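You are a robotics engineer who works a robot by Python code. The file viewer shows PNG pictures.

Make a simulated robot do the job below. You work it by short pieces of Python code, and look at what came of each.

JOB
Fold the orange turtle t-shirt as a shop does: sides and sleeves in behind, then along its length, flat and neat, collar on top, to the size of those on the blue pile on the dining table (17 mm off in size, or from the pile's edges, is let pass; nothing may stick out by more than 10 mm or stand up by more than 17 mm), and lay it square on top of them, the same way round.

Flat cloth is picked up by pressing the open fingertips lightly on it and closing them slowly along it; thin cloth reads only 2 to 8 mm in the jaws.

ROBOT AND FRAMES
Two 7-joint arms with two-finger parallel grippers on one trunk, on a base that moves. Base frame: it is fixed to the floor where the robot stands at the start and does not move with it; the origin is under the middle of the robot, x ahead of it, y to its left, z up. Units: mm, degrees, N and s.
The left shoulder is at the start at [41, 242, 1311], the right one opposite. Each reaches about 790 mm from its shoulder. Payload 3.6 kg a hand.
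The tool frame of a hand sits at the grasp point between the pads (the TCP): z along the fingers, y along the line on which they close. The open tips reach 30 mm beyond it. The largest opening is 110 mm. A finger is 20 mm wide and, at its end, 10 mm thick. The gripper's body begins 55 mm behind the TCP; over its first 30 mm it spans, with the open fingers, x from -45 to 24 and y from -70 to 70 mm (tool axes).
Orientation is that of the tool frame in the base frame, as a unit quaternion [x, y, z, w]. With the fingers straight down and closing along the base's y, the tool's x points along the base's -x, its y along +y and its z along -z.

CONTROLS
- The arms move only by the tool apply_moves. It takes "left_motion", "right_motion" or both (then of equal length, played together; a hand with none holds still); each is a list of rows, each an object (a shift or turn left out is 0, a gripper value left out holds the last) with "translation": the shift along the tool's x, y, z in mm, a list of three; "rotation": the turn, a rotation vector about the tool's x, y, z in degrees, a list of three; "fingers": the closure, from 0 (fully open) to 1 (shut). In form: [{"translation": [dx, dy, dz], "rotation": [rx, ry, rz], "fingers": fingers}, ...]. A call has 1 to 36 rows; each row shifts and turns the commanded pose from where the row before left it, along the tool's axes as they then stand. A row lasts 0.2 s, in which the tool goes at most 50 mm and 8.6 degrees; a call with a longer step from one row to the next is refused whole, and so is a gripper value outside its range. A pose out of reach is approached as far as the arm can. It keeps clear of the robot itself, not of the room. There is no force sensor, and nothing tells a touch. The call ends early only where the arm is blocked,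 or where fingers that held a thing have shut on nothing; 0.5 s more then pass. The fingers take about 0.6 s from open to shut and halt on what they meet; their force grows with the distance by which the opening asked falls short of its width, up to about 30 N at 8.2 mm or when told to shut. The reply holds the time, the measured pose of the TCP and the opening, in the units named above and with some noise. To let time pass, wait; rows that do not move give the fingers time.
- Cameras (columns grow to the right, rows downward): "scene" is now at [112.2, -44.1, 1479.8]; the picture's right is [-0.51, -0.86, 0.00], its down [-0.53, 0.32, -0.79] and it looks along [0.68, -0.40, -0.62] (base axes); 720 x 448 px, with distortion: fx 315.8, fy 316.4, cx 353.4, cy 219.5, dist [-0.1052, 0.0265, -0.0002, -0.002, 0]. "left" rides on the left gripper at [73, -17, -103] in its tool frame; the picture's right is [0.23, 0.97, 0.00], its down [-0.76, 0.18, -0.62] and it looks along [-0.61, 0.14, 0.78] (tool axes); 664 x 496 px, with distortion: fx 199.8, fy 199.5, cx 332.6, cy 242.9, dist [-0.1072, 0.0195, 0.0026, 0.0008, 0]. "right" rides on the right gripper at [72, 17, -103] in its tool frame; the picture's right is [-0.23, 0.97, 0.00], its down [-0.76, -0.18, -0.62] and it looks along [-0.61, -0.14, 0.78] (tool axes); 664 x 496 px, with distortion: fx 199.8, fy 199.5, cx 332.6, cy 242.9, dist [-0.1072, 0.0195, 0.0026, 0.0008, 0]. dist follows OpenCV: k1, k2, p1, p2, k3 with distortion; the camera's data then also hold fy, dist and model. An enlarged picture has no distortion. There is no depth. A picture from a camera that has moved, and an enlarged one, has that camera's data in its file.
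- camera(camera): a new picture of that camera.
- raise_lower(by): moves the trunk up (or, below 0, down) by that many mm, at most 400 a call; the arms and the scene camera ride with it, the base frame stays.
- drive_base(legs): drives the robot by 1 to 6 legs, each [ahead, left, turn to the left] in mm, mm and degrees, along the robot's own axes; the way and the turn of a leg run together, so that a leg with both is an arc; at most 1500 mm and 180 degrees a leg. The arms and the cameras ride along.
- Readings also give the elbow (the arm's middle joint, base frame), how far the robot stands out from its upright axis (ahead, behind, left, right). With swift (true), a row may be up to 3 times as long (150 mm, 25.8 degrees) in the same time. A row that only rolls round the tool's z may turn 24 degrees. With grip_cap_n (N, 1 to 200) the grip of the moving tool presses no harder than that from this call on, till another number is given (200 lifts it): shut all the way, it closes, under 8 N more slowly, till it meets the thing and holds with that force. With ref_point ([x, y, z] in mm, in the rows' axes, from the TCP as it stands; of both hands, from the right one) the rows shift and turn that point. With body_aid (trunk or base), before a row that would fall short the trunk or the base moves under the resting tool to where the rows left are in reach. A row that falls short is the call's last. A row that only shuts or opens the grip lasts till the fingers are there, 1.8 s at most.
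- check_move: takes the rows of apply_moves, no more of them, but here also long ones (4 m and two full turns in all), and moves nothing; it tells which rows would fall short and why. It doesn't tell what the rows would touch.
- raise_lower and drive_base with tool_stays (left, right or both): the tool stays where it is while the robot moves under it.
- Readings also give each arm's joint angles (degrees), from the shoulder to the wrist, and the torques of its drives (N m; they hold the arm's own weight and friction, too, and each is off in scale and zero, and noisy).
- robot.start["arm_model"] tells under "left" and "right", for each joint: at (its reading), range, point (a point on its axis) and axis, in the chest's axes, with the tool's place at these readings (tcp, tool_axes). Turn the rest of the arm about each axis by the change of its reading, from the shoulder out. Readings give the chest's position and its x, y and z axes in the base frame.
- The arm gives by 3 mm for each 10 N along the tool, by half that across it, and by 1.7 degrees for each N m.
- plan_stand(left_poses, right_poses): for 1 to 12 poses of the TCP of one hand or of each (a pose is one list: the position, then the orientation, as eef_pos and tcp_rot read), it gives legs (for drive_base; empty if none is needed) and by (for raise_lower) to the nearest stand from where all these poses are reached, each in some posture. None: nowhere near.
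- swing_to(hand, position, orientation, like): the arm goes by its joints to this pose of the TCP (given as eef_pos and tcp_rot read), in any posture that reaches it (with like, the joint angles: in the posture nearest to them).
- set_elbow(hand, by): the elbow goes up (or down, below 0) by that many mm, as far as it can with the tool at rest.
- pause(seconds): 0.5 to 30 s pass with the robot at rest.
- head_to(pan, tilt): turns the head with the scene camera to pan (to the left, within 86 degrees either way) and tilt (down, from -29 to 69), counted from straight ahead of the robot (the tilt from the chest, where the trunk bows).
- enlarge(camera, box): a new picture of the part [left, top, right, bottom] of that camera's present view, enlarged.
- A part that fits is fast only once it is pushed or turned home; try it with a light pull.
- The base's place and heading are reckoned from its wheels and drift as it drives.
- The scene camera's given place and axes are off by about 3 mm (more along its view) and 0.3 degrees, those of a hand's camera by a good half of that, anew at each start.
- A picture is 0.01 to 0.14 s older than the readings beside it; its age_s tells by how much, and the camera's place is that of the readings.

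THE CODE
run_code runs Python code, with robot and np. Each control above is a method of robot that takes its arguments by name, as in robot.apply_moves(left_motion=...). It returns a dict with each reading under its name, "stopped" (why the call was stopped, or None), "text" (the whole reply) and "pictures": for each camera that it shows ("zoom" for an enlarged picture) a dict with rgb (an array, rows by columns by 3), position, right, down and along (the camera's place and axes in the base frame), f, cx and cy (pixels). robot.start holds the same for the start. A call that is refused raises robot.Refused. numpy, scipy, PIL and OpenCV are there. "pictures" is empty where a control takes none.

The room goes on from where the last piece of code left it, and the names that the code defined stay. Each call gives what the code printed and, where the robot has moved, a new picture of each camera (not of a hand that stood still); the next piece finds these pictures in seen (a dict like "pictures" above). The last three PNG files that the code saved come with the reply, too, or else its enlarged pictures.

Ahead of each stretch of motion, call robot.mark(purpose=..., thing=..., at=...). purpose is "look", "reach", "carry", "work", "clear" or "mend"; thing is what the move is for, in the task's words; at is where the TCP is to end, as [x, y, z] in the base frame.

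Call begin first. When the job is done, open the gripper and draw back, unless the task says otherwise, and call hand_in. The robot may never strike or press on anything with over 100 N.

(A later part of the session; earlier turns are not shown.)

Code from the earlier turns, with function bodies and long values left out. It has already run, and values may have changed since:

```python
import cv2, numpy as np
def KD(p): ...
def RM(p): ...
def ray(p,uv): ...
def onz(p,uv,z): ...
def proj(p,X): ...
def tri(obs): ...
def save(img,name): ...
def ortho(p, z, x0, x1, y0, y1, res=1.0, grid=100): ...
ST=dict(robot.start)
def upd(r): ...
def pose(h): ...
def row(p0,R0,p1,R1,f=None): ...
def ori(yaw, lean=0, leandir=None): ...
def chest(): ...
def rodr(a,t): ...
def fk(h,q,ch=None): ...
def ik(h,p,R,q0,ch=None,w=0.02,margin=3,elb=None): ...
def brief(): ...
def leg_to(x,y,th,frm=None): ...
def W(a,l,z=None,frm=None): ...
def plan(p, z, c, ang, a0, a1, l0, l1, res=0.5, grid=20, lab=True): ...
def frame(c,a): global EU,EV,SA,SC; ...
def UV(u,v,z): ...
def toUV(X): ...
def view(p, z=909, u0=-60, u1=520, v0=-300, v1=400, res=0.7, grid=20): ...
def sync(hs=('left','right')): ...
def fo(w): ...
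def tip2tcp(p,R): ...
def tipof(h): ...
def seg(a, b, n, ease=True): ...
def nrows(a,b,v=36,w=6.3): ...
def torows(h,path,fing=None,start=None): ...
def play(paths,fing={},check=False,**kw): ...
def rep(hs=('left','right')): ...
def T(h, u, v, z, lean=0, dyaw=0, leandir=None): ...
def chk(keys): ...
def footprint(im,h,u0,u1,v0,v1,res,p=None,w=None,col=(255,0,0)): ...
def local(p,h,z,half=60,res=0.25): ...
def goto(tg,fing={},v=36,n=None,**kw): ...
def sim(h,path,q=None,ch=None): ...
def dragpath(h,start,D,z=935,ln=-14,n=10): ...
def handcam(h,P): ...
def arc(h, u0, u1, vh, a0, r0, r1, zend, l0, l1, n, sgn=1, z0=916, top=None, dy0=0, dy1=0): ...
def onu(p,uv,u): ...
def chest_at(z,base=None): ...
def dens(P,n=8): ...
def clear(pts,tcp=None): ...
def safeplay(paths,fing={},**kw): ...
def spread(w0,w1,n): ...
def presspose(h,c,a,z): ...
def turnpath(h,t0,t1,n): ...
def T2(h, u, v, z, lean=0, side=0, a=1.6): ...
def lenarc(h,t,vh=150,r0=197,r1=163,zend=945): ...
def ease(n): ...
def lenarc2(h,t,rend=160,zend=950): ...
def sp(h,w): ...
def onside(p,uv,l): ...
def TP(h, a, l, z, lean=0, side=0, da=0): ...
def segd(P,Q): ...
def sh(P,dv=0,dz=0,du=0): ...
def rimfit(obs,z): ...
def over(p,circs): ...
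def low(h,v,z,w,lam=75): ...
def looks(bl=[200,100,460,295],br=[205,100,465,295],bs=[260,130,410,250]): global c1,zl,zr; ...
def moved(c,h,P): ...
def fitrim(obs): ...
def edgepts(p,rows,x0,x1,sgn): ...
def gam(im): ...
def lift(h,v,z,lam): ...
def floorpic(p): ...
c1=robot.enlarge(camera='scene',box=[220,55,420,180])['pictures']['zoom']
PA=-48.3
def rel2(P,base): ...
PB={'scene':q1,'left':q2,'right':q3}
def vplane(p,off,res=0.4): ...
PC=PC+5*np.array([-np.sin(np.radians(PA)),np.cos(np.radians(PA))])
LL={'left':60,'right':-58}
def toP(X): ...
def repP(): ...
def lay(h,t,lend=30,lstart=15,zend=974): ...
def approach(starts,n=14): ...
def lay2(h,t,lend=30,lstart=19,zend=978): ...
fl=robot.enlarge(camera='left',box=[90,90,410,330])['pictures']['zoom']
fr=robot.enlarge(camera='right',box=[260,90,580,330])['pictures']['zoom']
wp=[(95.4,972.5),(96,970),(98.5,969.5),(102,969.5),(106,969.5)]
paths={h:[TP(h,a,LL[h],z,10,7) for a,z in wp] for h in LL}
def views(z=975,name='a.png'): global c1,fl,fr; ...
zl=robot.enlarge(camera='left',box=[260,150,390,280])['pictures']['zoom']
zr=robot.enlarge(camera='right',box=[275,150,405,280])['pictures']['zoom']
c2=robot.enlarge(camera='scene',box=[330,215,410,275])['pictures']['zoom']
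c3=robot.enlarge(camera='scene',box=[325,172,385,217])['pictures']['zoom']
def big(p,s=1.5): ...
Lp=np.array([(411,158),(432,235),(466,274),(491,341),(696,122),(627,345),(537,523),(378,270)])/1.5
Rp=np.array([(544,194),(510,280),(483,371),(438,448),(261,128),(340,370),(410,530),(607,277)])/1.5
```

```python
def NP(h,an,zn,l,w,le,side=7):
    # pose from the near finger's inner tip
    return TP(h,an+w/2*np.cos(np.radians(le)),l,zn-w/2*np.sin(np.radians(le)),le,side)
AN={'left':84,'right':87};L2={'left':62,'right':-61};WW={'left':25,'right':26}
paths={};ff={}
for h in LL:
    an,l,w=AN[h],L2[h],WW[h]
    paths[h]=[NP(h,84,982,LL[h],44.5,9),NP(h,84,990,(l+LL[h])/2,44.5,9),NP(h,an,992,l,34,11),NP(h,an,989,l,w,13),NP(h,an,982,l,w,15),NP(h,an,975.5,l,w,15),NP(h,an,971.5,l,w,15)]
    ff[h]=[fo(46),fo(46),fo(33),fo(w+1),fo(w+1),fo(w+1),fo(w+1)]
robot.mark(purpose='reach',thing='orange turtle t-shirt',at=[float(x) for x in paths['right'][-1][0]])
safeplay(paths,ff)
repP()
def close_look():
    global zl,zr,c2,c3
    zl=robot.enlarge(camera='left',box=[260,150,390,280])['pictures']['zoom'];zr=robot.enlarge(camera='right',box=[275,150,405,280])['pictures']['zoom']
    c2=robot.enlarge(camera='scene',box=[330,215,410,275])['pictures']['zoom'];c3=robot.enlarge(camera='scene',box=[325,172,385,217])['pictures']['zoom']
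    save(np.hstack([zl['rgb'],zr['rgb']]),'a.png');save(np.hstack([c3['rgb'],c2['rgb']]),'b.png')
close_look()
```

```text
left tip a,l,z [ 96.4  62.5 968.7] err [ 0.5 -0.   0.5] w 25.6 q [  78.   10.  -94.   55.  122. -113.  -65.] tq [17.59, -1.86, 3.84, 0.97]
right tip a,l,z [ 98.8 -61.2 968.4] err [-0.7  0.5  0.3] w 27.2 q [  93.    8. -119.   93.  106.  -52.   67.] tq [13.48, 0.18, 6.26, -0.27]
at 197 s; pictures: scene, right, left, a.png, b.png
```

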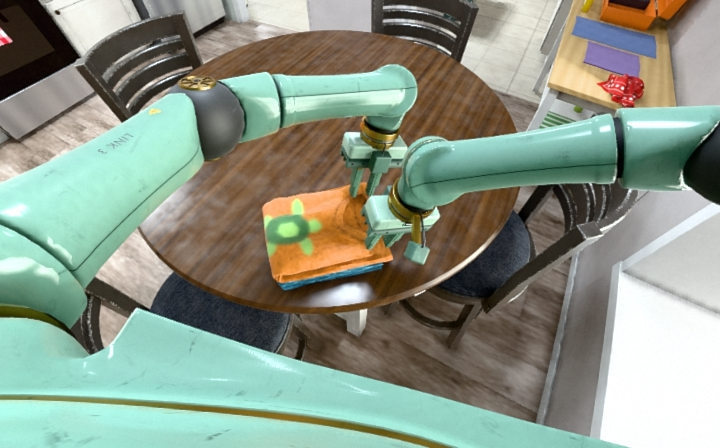

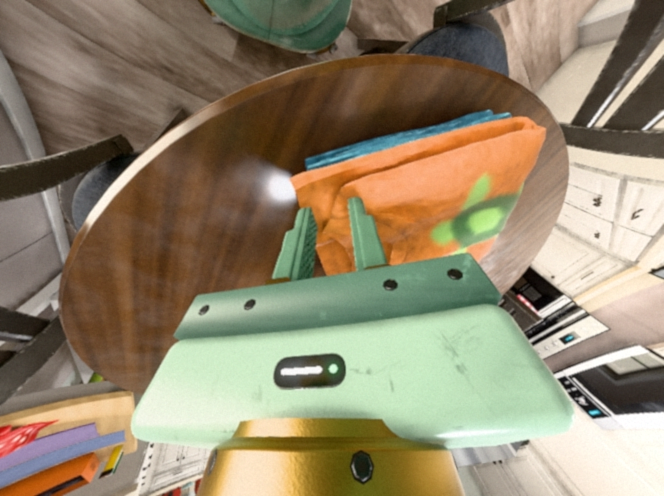

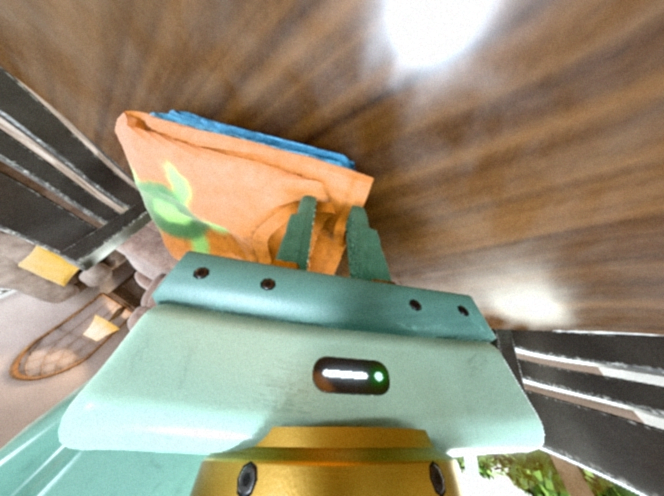

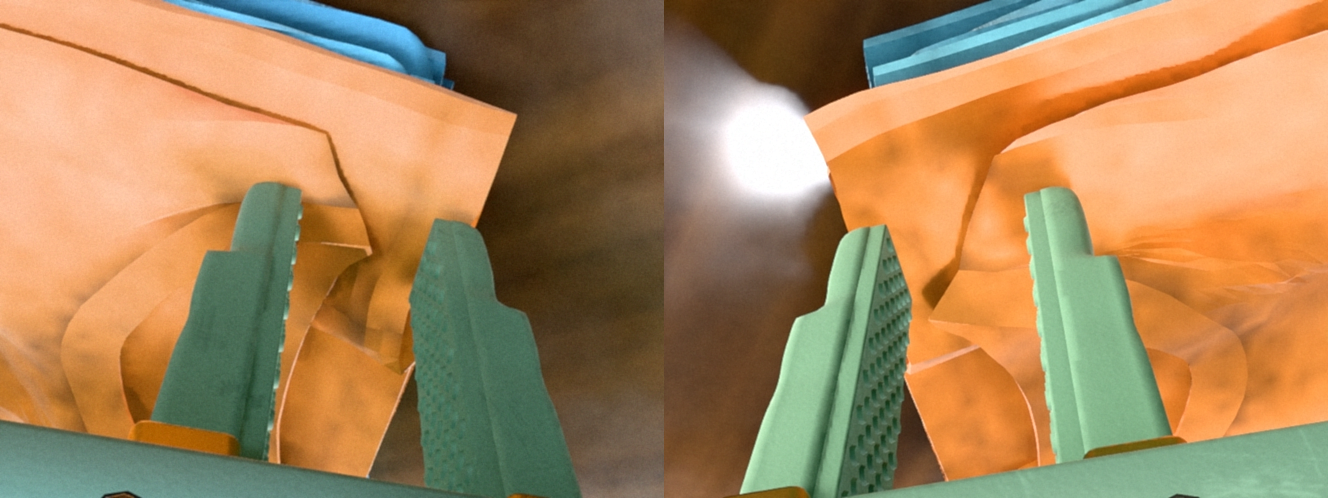

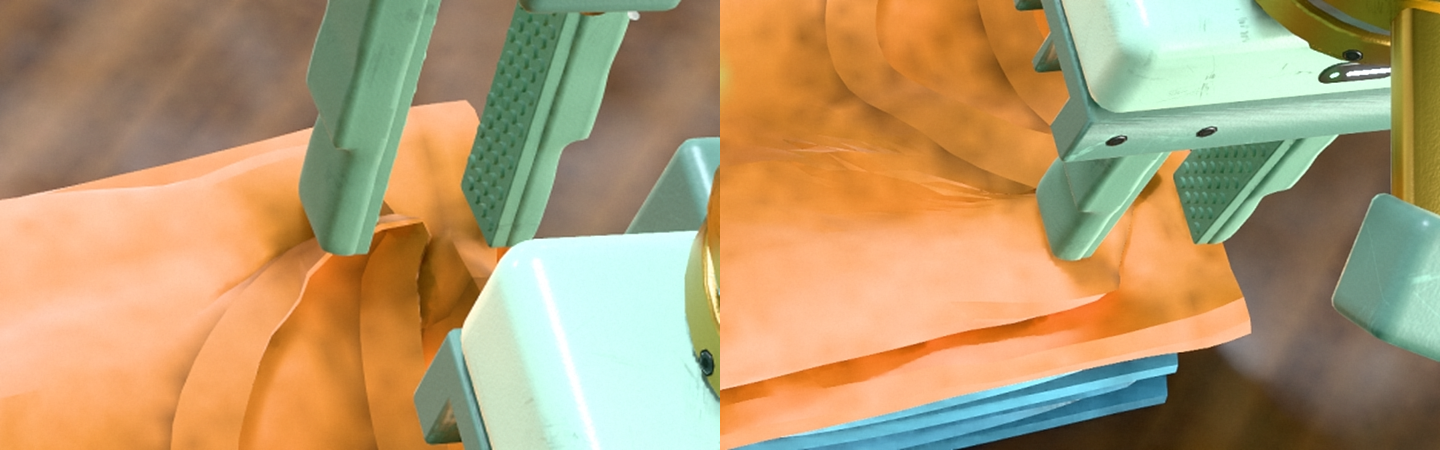

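```python
paths={h:[NP(h,AN[h],968.5,L2[h],WW[h],15)] for h in LL}
c2o,c3o=c2,c3
safeplay(paths)
repP();close_look()
```

```text
left tip a,l,z [ 96.6  62.4 964.9] err [ 0.5 -0.2 -0.3] w 25.6 q [  78.   10.  -94.   55.  121. -113.  -65.] tq [18.0, -1.36, 4.14, 0.88]
right tip a,l,z [ 99.4 -60.8 965. ] err [ 0.   0.3 -0.1] w 27.2 q [  93.    8. -119.   92.  106.  -52.   67.] tq [12.87, -0.41, 6.13, -0.36]
at 198 s; pictures: scene, right, left, a.png, b.png
```

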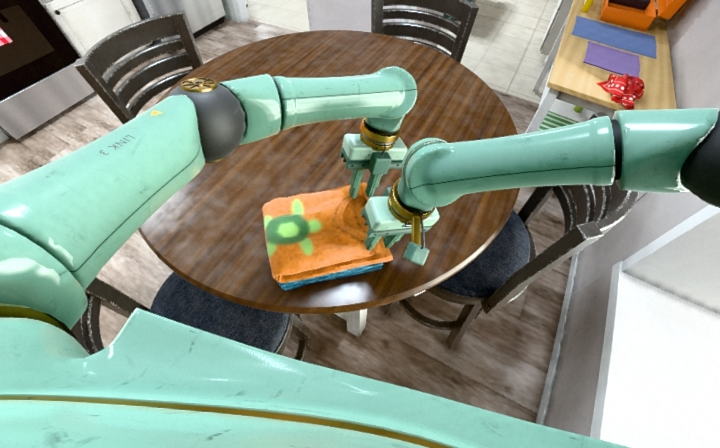

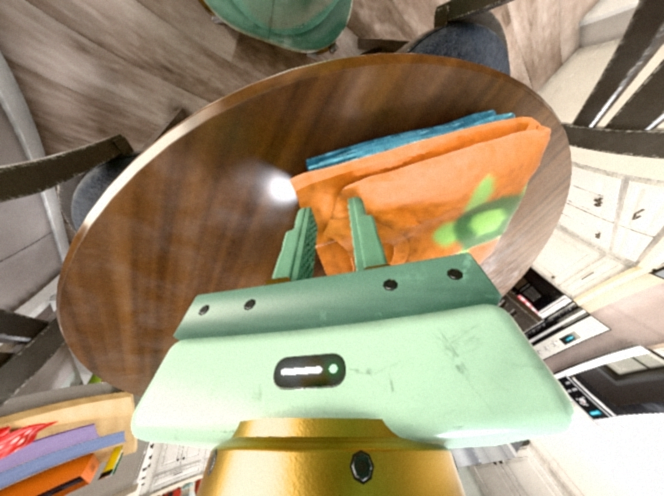

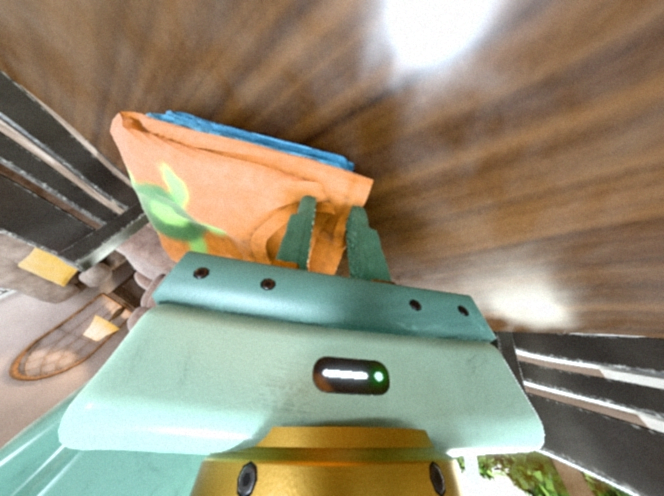

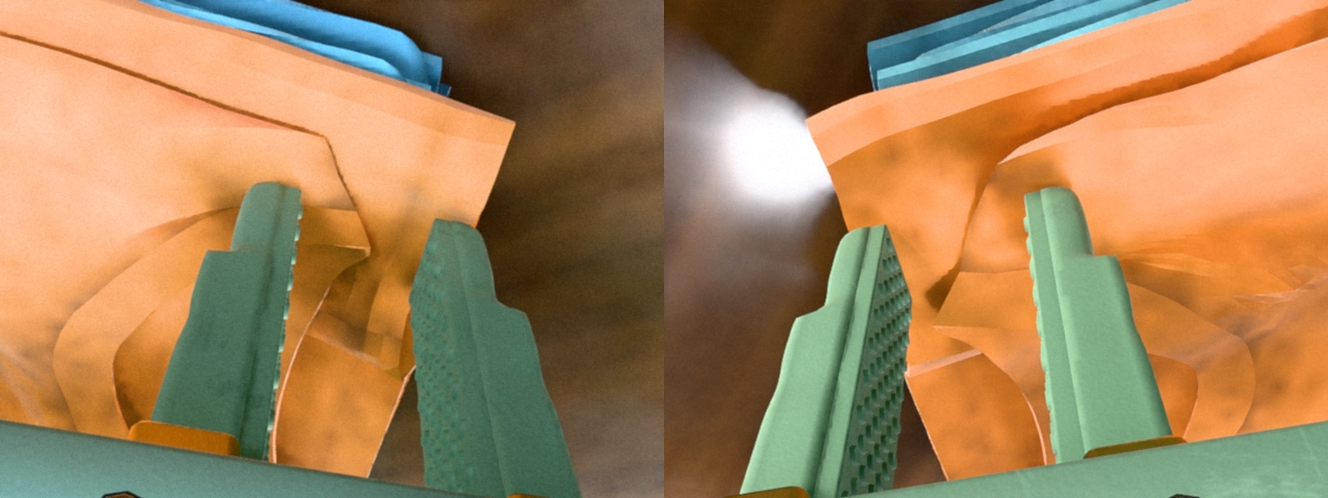

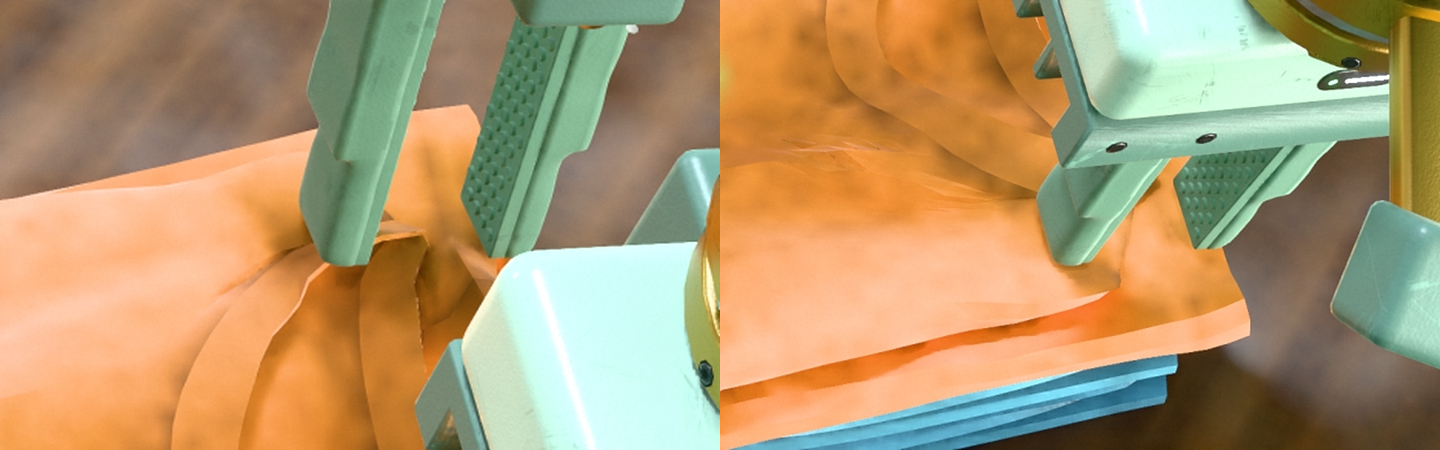

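```python
for k,o in {'Lcollar':[(c3,(427,236)),(zl,(370,250))],'Lhem':[(c3,(468,105)),(zl,(515,122))],'Lfar in':[(c3,(490,258)),(zl,(411,301))],'Lfar out':[(c3,(461,199)),(zl,(437,221))],
  'Rsh':[(c2,(399,290)),(zr,(336,163))],'Rfar out':[(c2,(473,249)),(zr,(221,226))],'Rfar in':[(c2,(454,193)),(zr,(247,302))]}.items():
    X,e=tri(o);print(k,toP(X)[0].round(1),e)
print(type(PB), PB.keys() if hasattr(PB,'keys') else len(PB))
ims=[]
for p in (PB.values() if hasattr(PB,'keys') else PB):
    try: ims.append(plan(p,956,PC,PA,-130,150,-120,120,res=0.5))
    except Exception as e: print(e)
save(np.hstack(ims[:3]),'a.png')
```

```text
Lcollar [101.7  57.7 964.5] [1.7, 1.7]
Lhem [120.5  92.3 960.9] [2.3, 2.3]
Lfar in [113.   48.6 964.3] [1.3, 1.3]
Lfar out [112.5  67.7 961. ] [1.4, 1.4]
Rsh [ 90.1 -77.  965.2] [2.4, 2.4]
Rfar out [114.2 -66.3 955.3] [2.3, 2.3]
Rfar in [113.5 -54.4 965.8] [3.6, 3.6]
<class 'dict'> dict_keys(['scene', 'left', 'right'])
at 198 s; pictures: a.png
```

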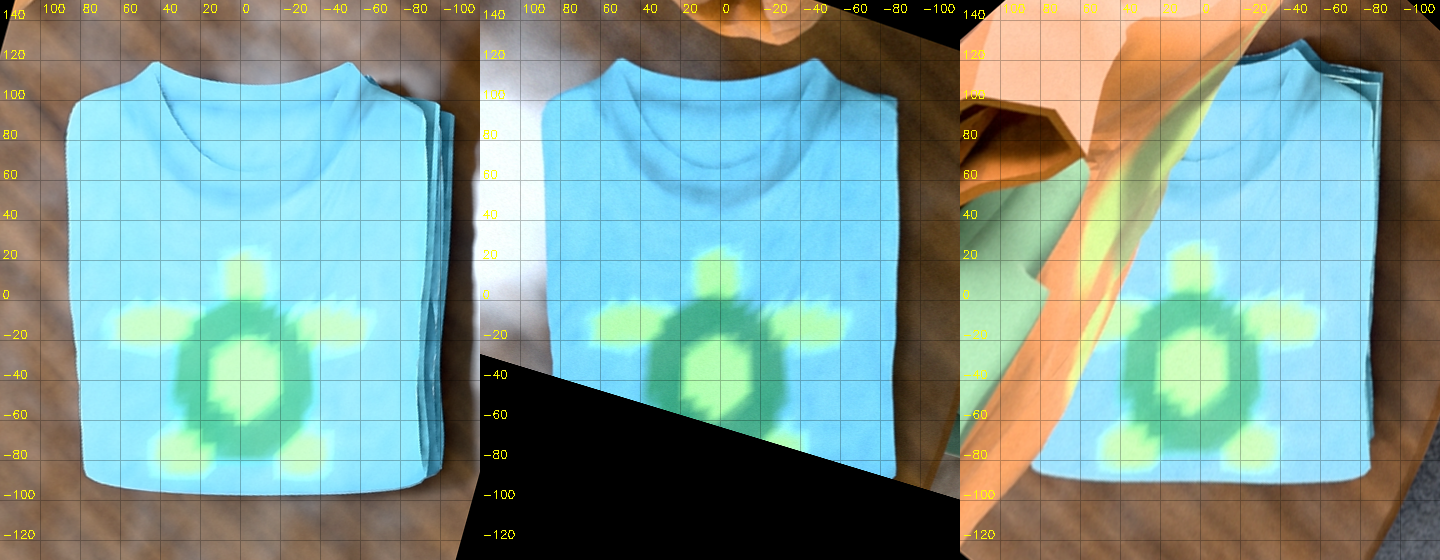

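```python
LE=27
WW={'left':25.6,'right':27.2}
AN={'left':85,'right':88}
paths={}
for h in LL:
    w=WW[h];zf=962
    paths[h]=[NP(h,AN[h]-d,zf+w*np.sin(np.radians(le)),L2[h],w,le) for d,le in ((0.7,19),(0.3,23),(0,LE))]
    print(h,[(q.round(0),round(e,2)) for q,e,_ in sim(h,paths[h])][-1])
    fin=NP(h,AN[h]+20,985,L2[h],3,LE);print(h,[(q.round(0),round(e,2)) for q,e,_ in sim(h,[fin])][-1])
print(play(paths,check=True))
```

```text
left (array([  77.,   -5.,  -97.,   29.,  127., -126.,  -67.]), np.float64(0.07))
left (array([  78.,   -8.,  -95.,   26.,  128., -129.,  -66.]), np.float64(0.21))
right (array([  86.,   15., -113.,   91.,  113.,  -49.,   51.]), np.float64(0.02))
right (array([  87.,   17., -111.,   92.,  115.,  -51.,   51.]), np.float64(0.05))
every row is in reach
at 198 s; pictures: scene
```

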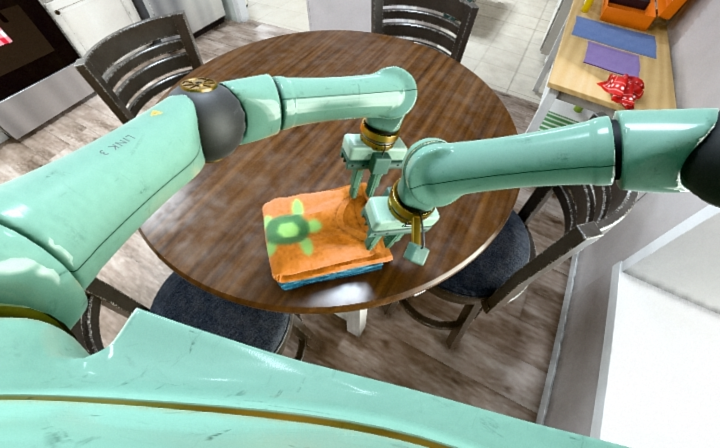

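```python
LE=25
paths={}
for h in LL:
    w=WW[h];zf=962
    paths[h]=[NP(h,AN[h]-d,zf+w*np.sin(np.radians(le)),L2[h],w,le) for d,le in ((0.7,18.5),(0.3,22),(0,LE))]
safeplay(paths)
repP();close_look()
```

```text
left tip a,l,z [ 97.4  61.5 967.9] err [ 0.2 -1.   0.5] w 25.6 q [  77.   -2.  -97.   35.  127. -124.  -65.] tq [18.69, -1.94, 2.21, 0.33]
right tip a,l,z [100.  -60.6 967.5] err [ 0.1  0.5 -0.2] w 27.2 q [  87.   14. -114.   91.  112.  -49.   54.] tq [12.85, 0.1, 6.64, 0.42]
at 200 s; pictures: scene, right, left, a.png, b.png
```

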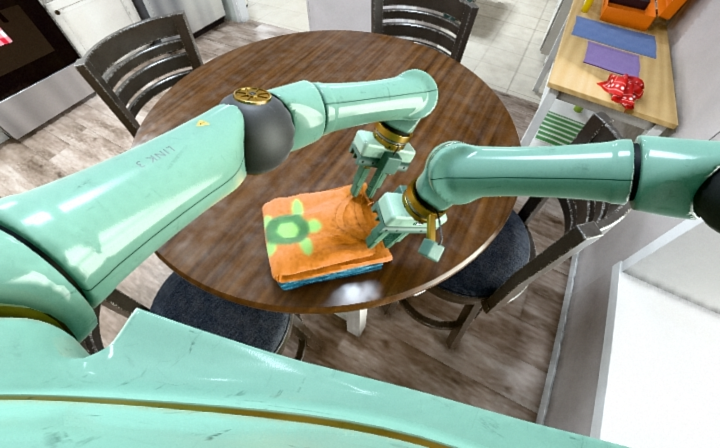

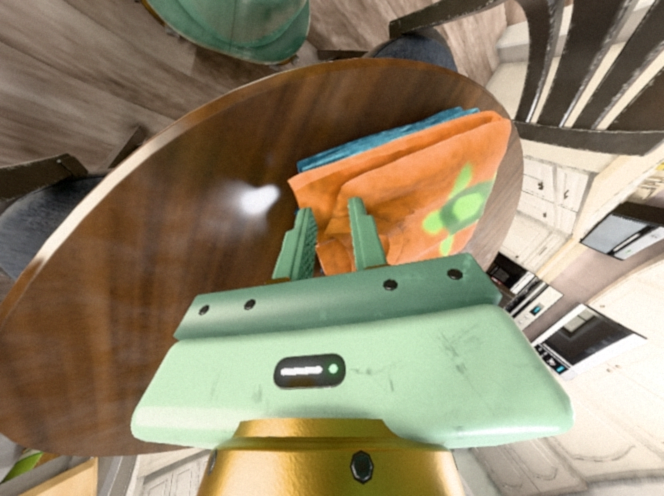

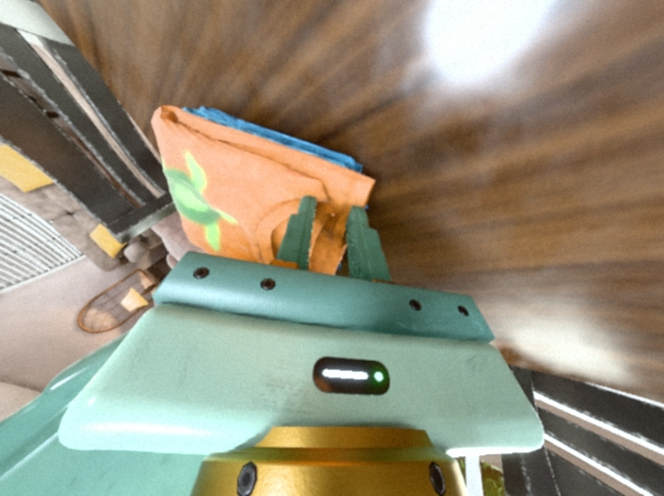

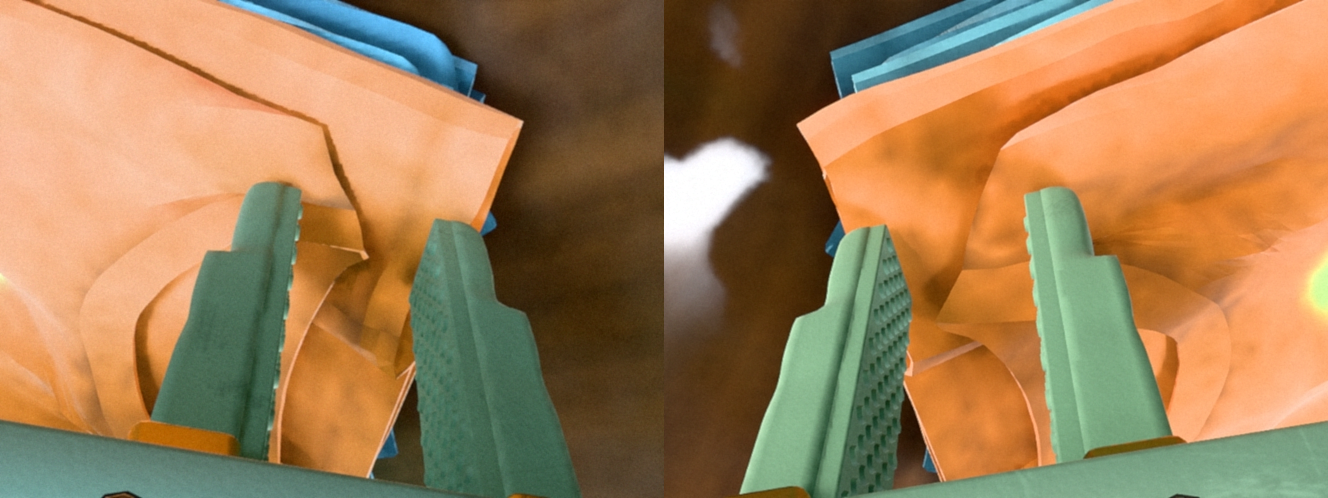

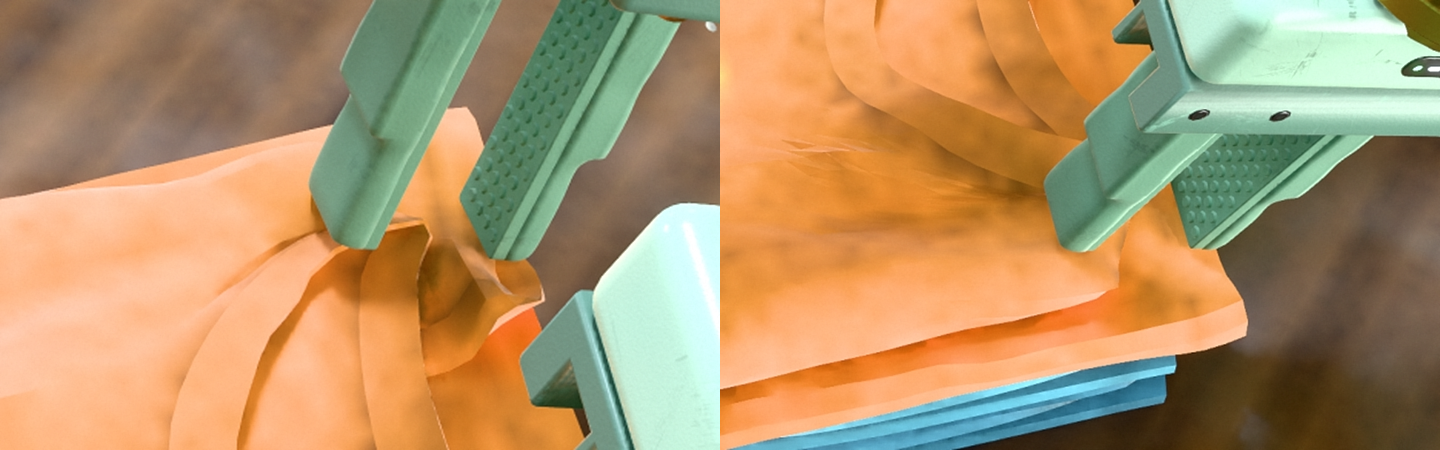

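```python
paths={}
DA={'left':11,'right':12}
for h in LL:
    w=WW[h]
    paths[h]=[NP(h,AN[h]-DA[h]*t,zf+w*np.sin(np.radians(LE)),L2[h],w,LE) for t,zf in ((0.25,962),(0.55,962),(0.8,962.3),(1,962.7))]
safeplay(paths)
repP();close_look()
```

```text
left tip a,l,z [ 85.7  63.3 968.3] err [1.  0.7 0.2] w 25.6 q [  78.    2.  -97.   42.  128. -124.  -63.] tq [17.99, -2.94, 2.85, -0.13]
right tip a,l,z [ 87.8 -60.6 968.5] err [-0.1  0.6  0.1] w 27.2 q [  87.   13. -114.   92.  111.  -49.   56.] tq [13.51, -0.54, 6.26, 0.21]
at 201 s; pictures: scene, right, left, a.png, b.png
```

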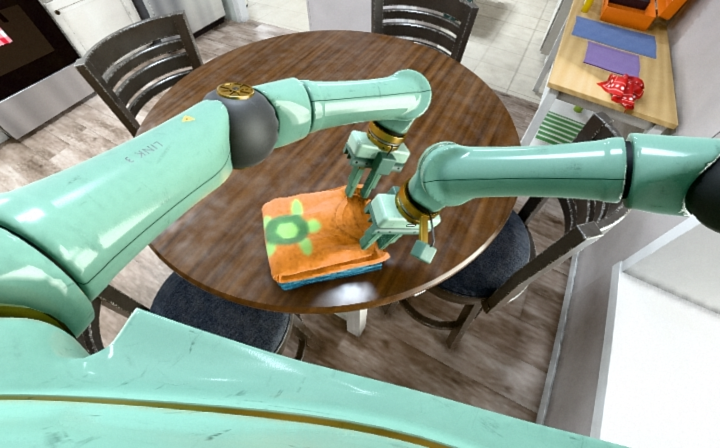

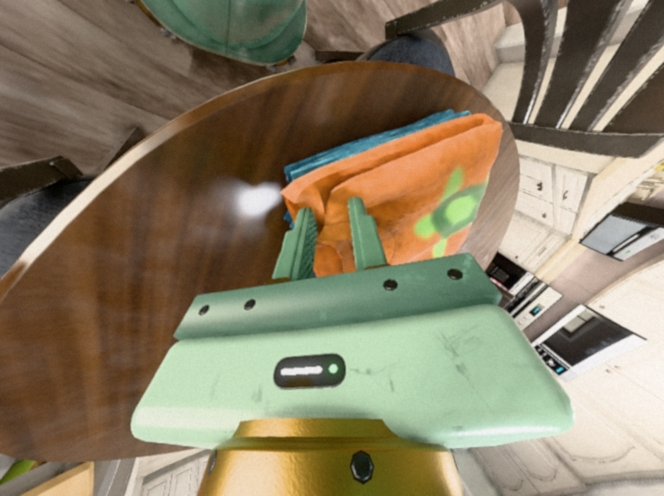

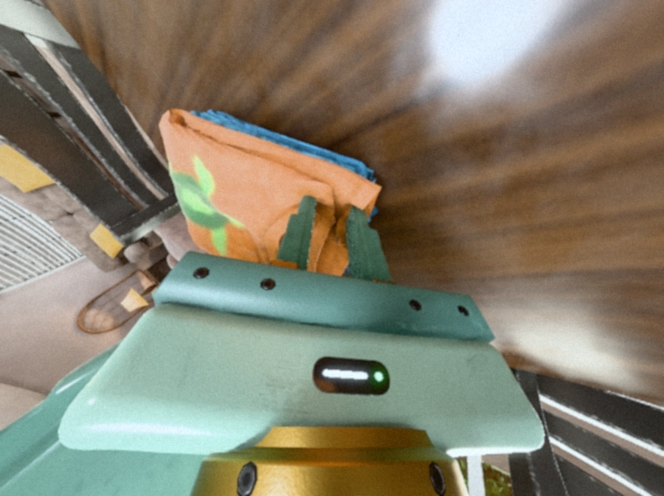

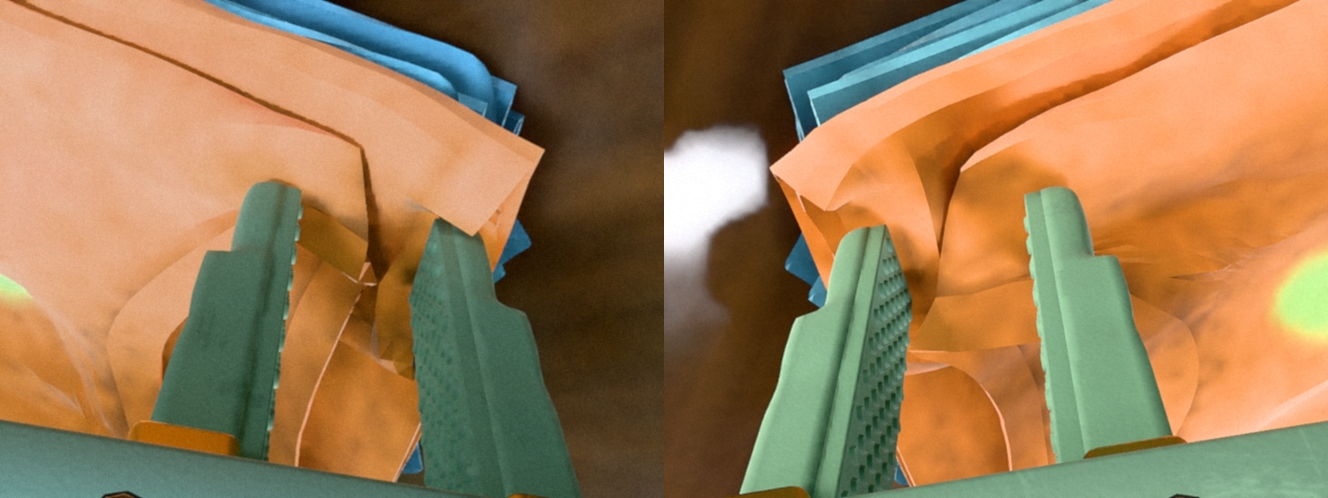

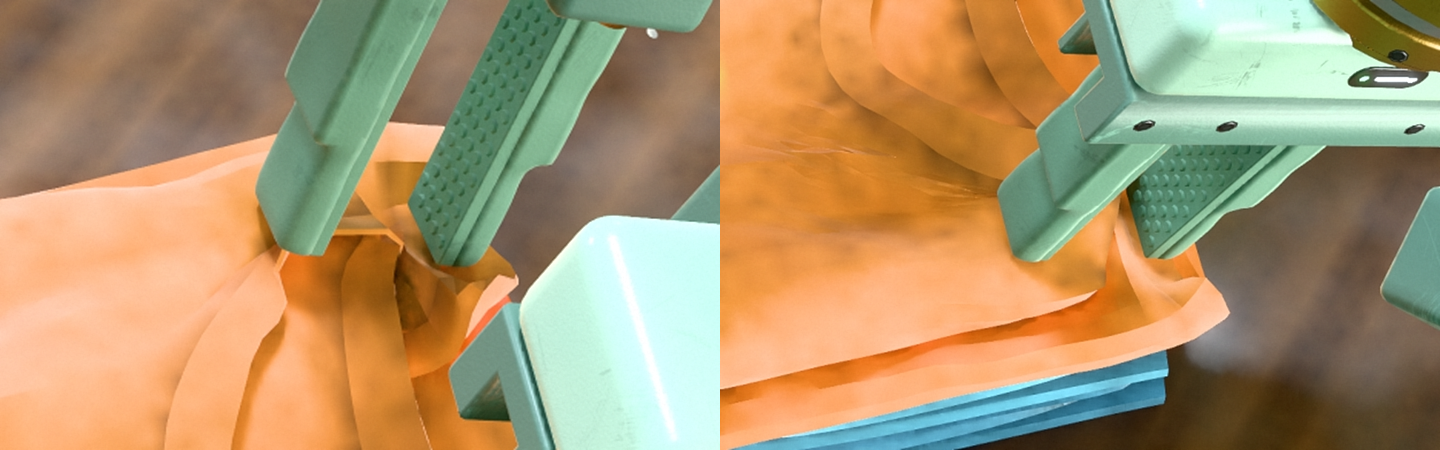

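```python
views(970)
```

```text
at 201 s; pictures: a.png, b.png, c.png
```

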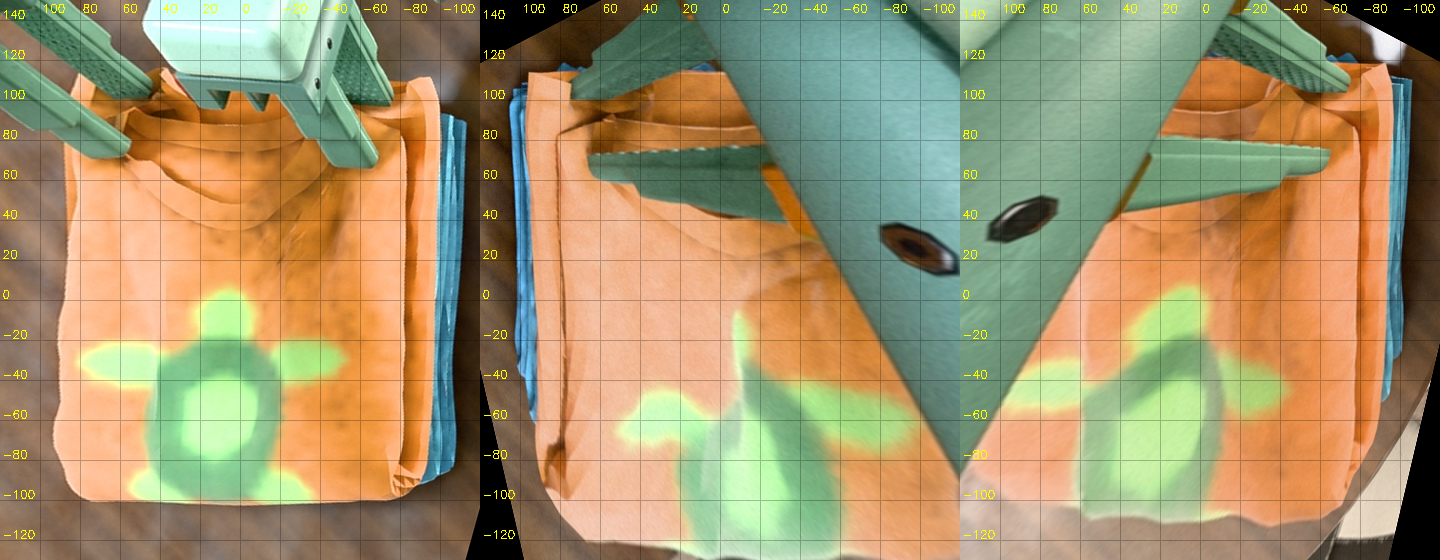

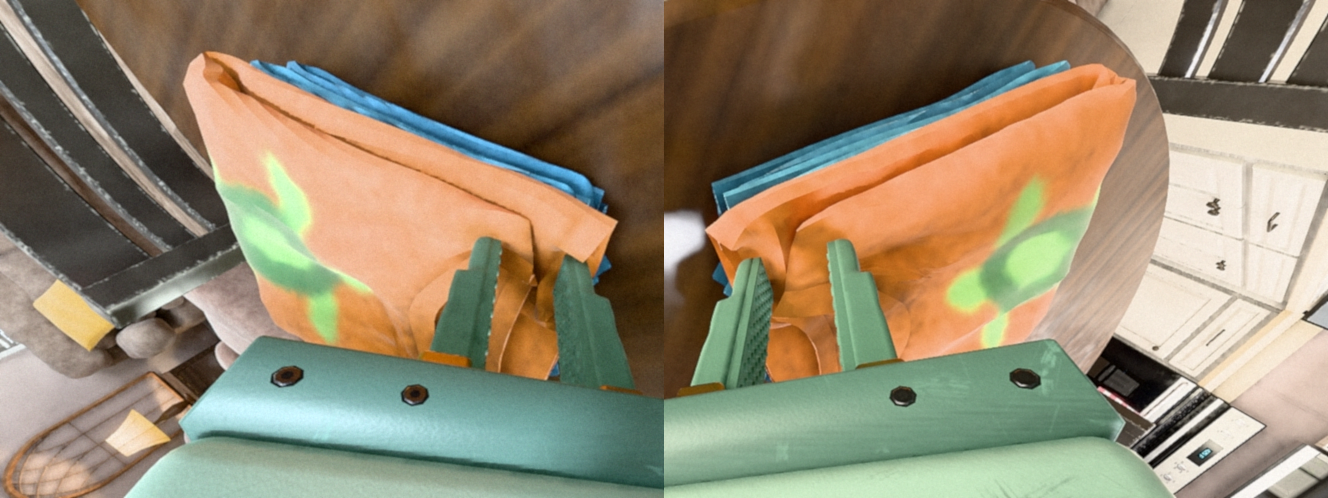

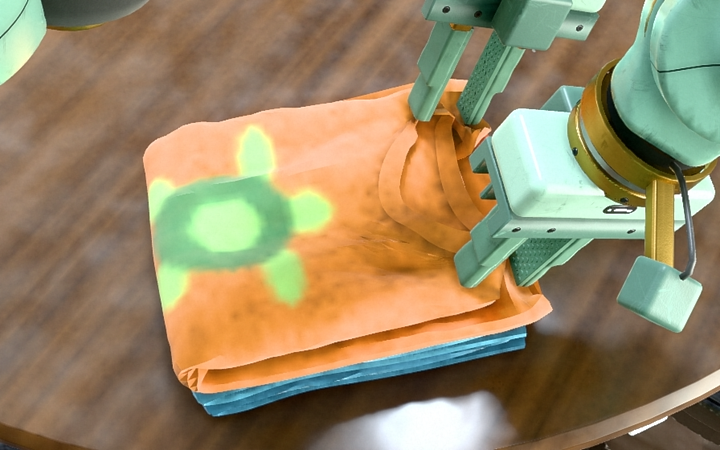

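```python
paths={}
for h in LL:
    w=WW[h]
    paths[h]=[NP(h,AN[h]-DA[h]*t,zf+w*np.sin(np.radians(LE)),L2[h],w,LE) for t,zf in ((0.8,962.3),(0.5,962),(0.2,962),(-0.05,962),(-0.1,965.5),(-0.1,970))]
robot.mark(purpose='mend',thing='orange turtle t-shirt',at=[float(x) for x in paths['right'][-1][0]])
safeplay(paths)
repP();close_look()
```

```text
left tip a,l,z [ 97.   62.1 975.6] err [-0.4  0.5  0.2] w 25.6 q [  78.   -1.  -96.   38.  128. -126.  -64.] tq [18.53, -2.83, 3.18, -0.25]
right tip a,l,z [101.  -60.4 975.7] err [-0.   0.8 -0. ] w 27.2 q [  88.   15. -114.   92.  112.  -50.   54.] tq [13.56, -0.59, 6.48, -0.03]
at 203 s; pictures: scene, right, left, a.png, b.png
```

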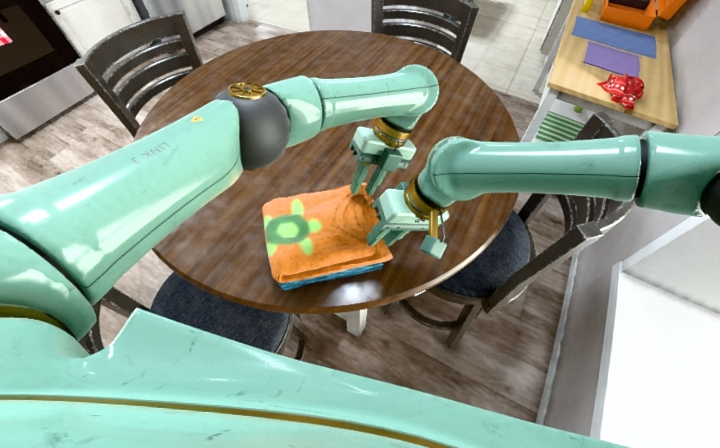

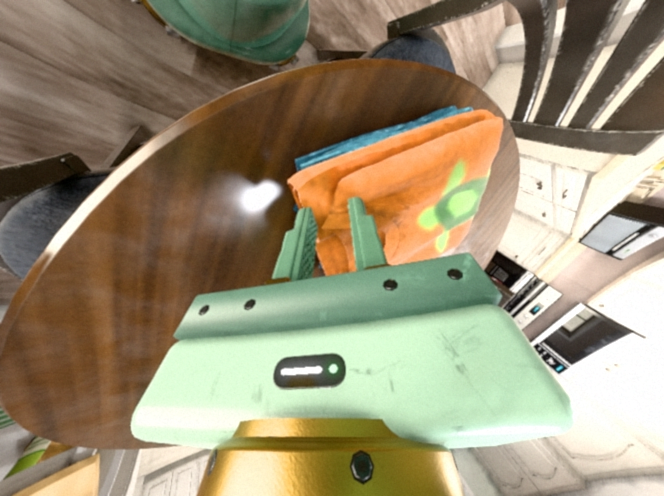

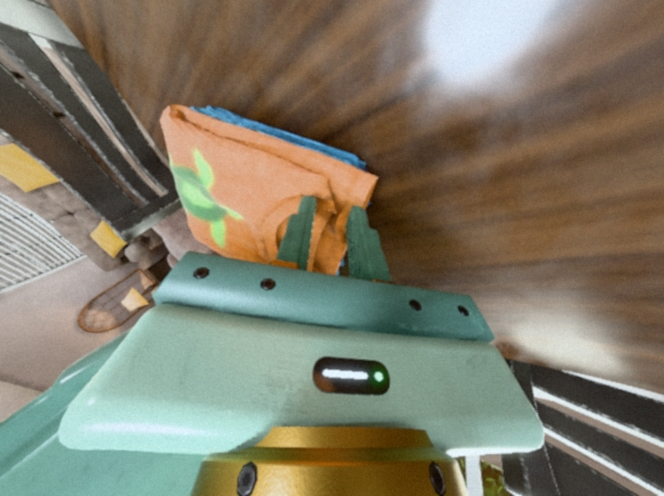

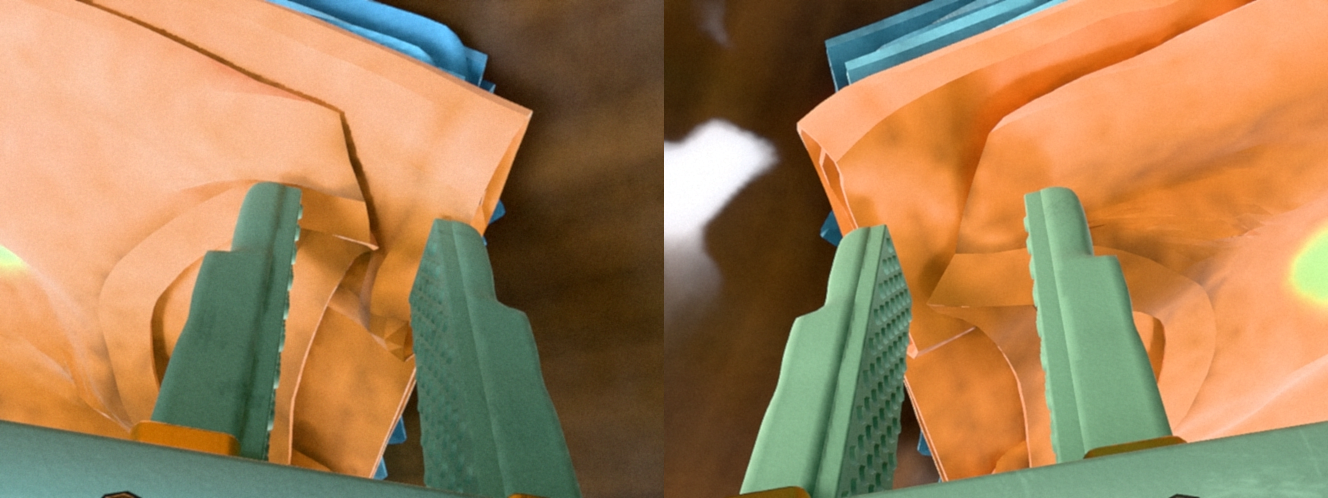

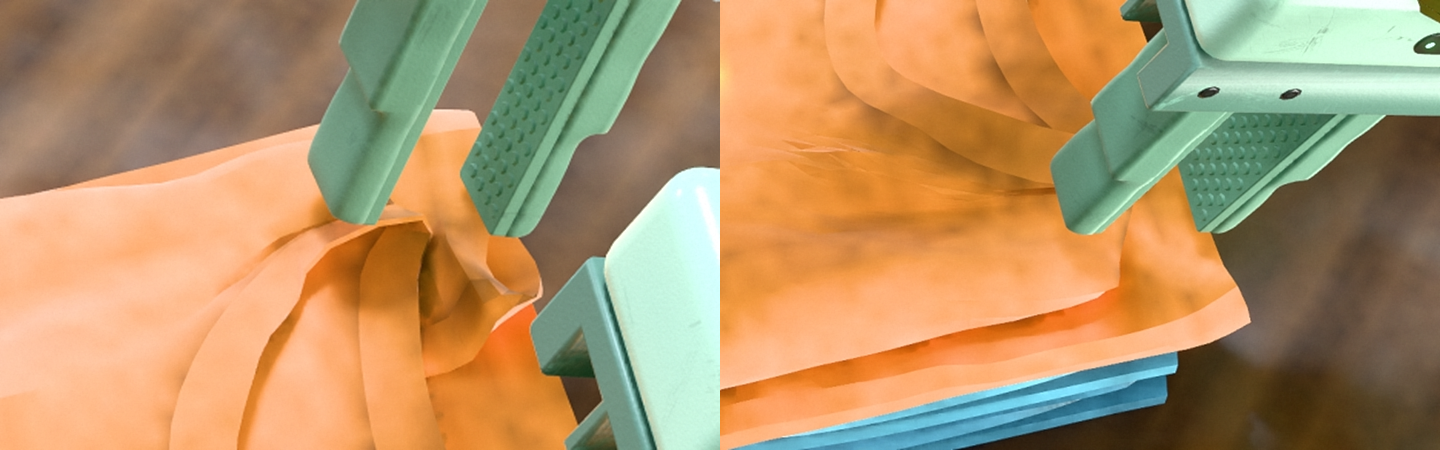

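```python
L3={'left':66,'right':-62}
paths={};ff={}
for h in LL:
    l0=L2[h];l=L3[h]
    paths[h]=[TP(h,a,l0+(l-l0)*t,z,le,7) for a,z,le,t in ((94,983,21,0.1),(86,987,14.5,0.4),(76,987,8,0.7),(68,984,2,0.95),(66,977,0,1),(66,970,0,1),(66,965,0,1),(66.5,963,0,1),(69,963,0,1),(72,963,0,1),(74,963,0,1))]
    ff[h]=[fo(26),fo(12),1,1,1,1,1,1,1,1,1]
robot.mark(purpose='work',thing='orange turtle t-shirt',at=[float(x) for x in paths['right'][-1][0]])
safeplay(paths,ff)
repP();views(972)
```

```text
left tip a,l,z [ 73.9  65.8 962.9] err [-0.3 -0.  -0.1] w 0.0 q [ 74.  26. -88.  76. 111. -97. -70.] tq [16.21, -1.49, 5.31, 1.26]
right tip a,l,z [ 73.2 -62.3 962.9] err [-0.8  0.3 -0.1] w 0.0 q [  96.   -6. -123.   90.  103.  -63.   85.] tq [12.62, 0.99, 5.29, -0.39]
at 206 s; pictures: scene, right, left, a.png, b.png, c.png
```

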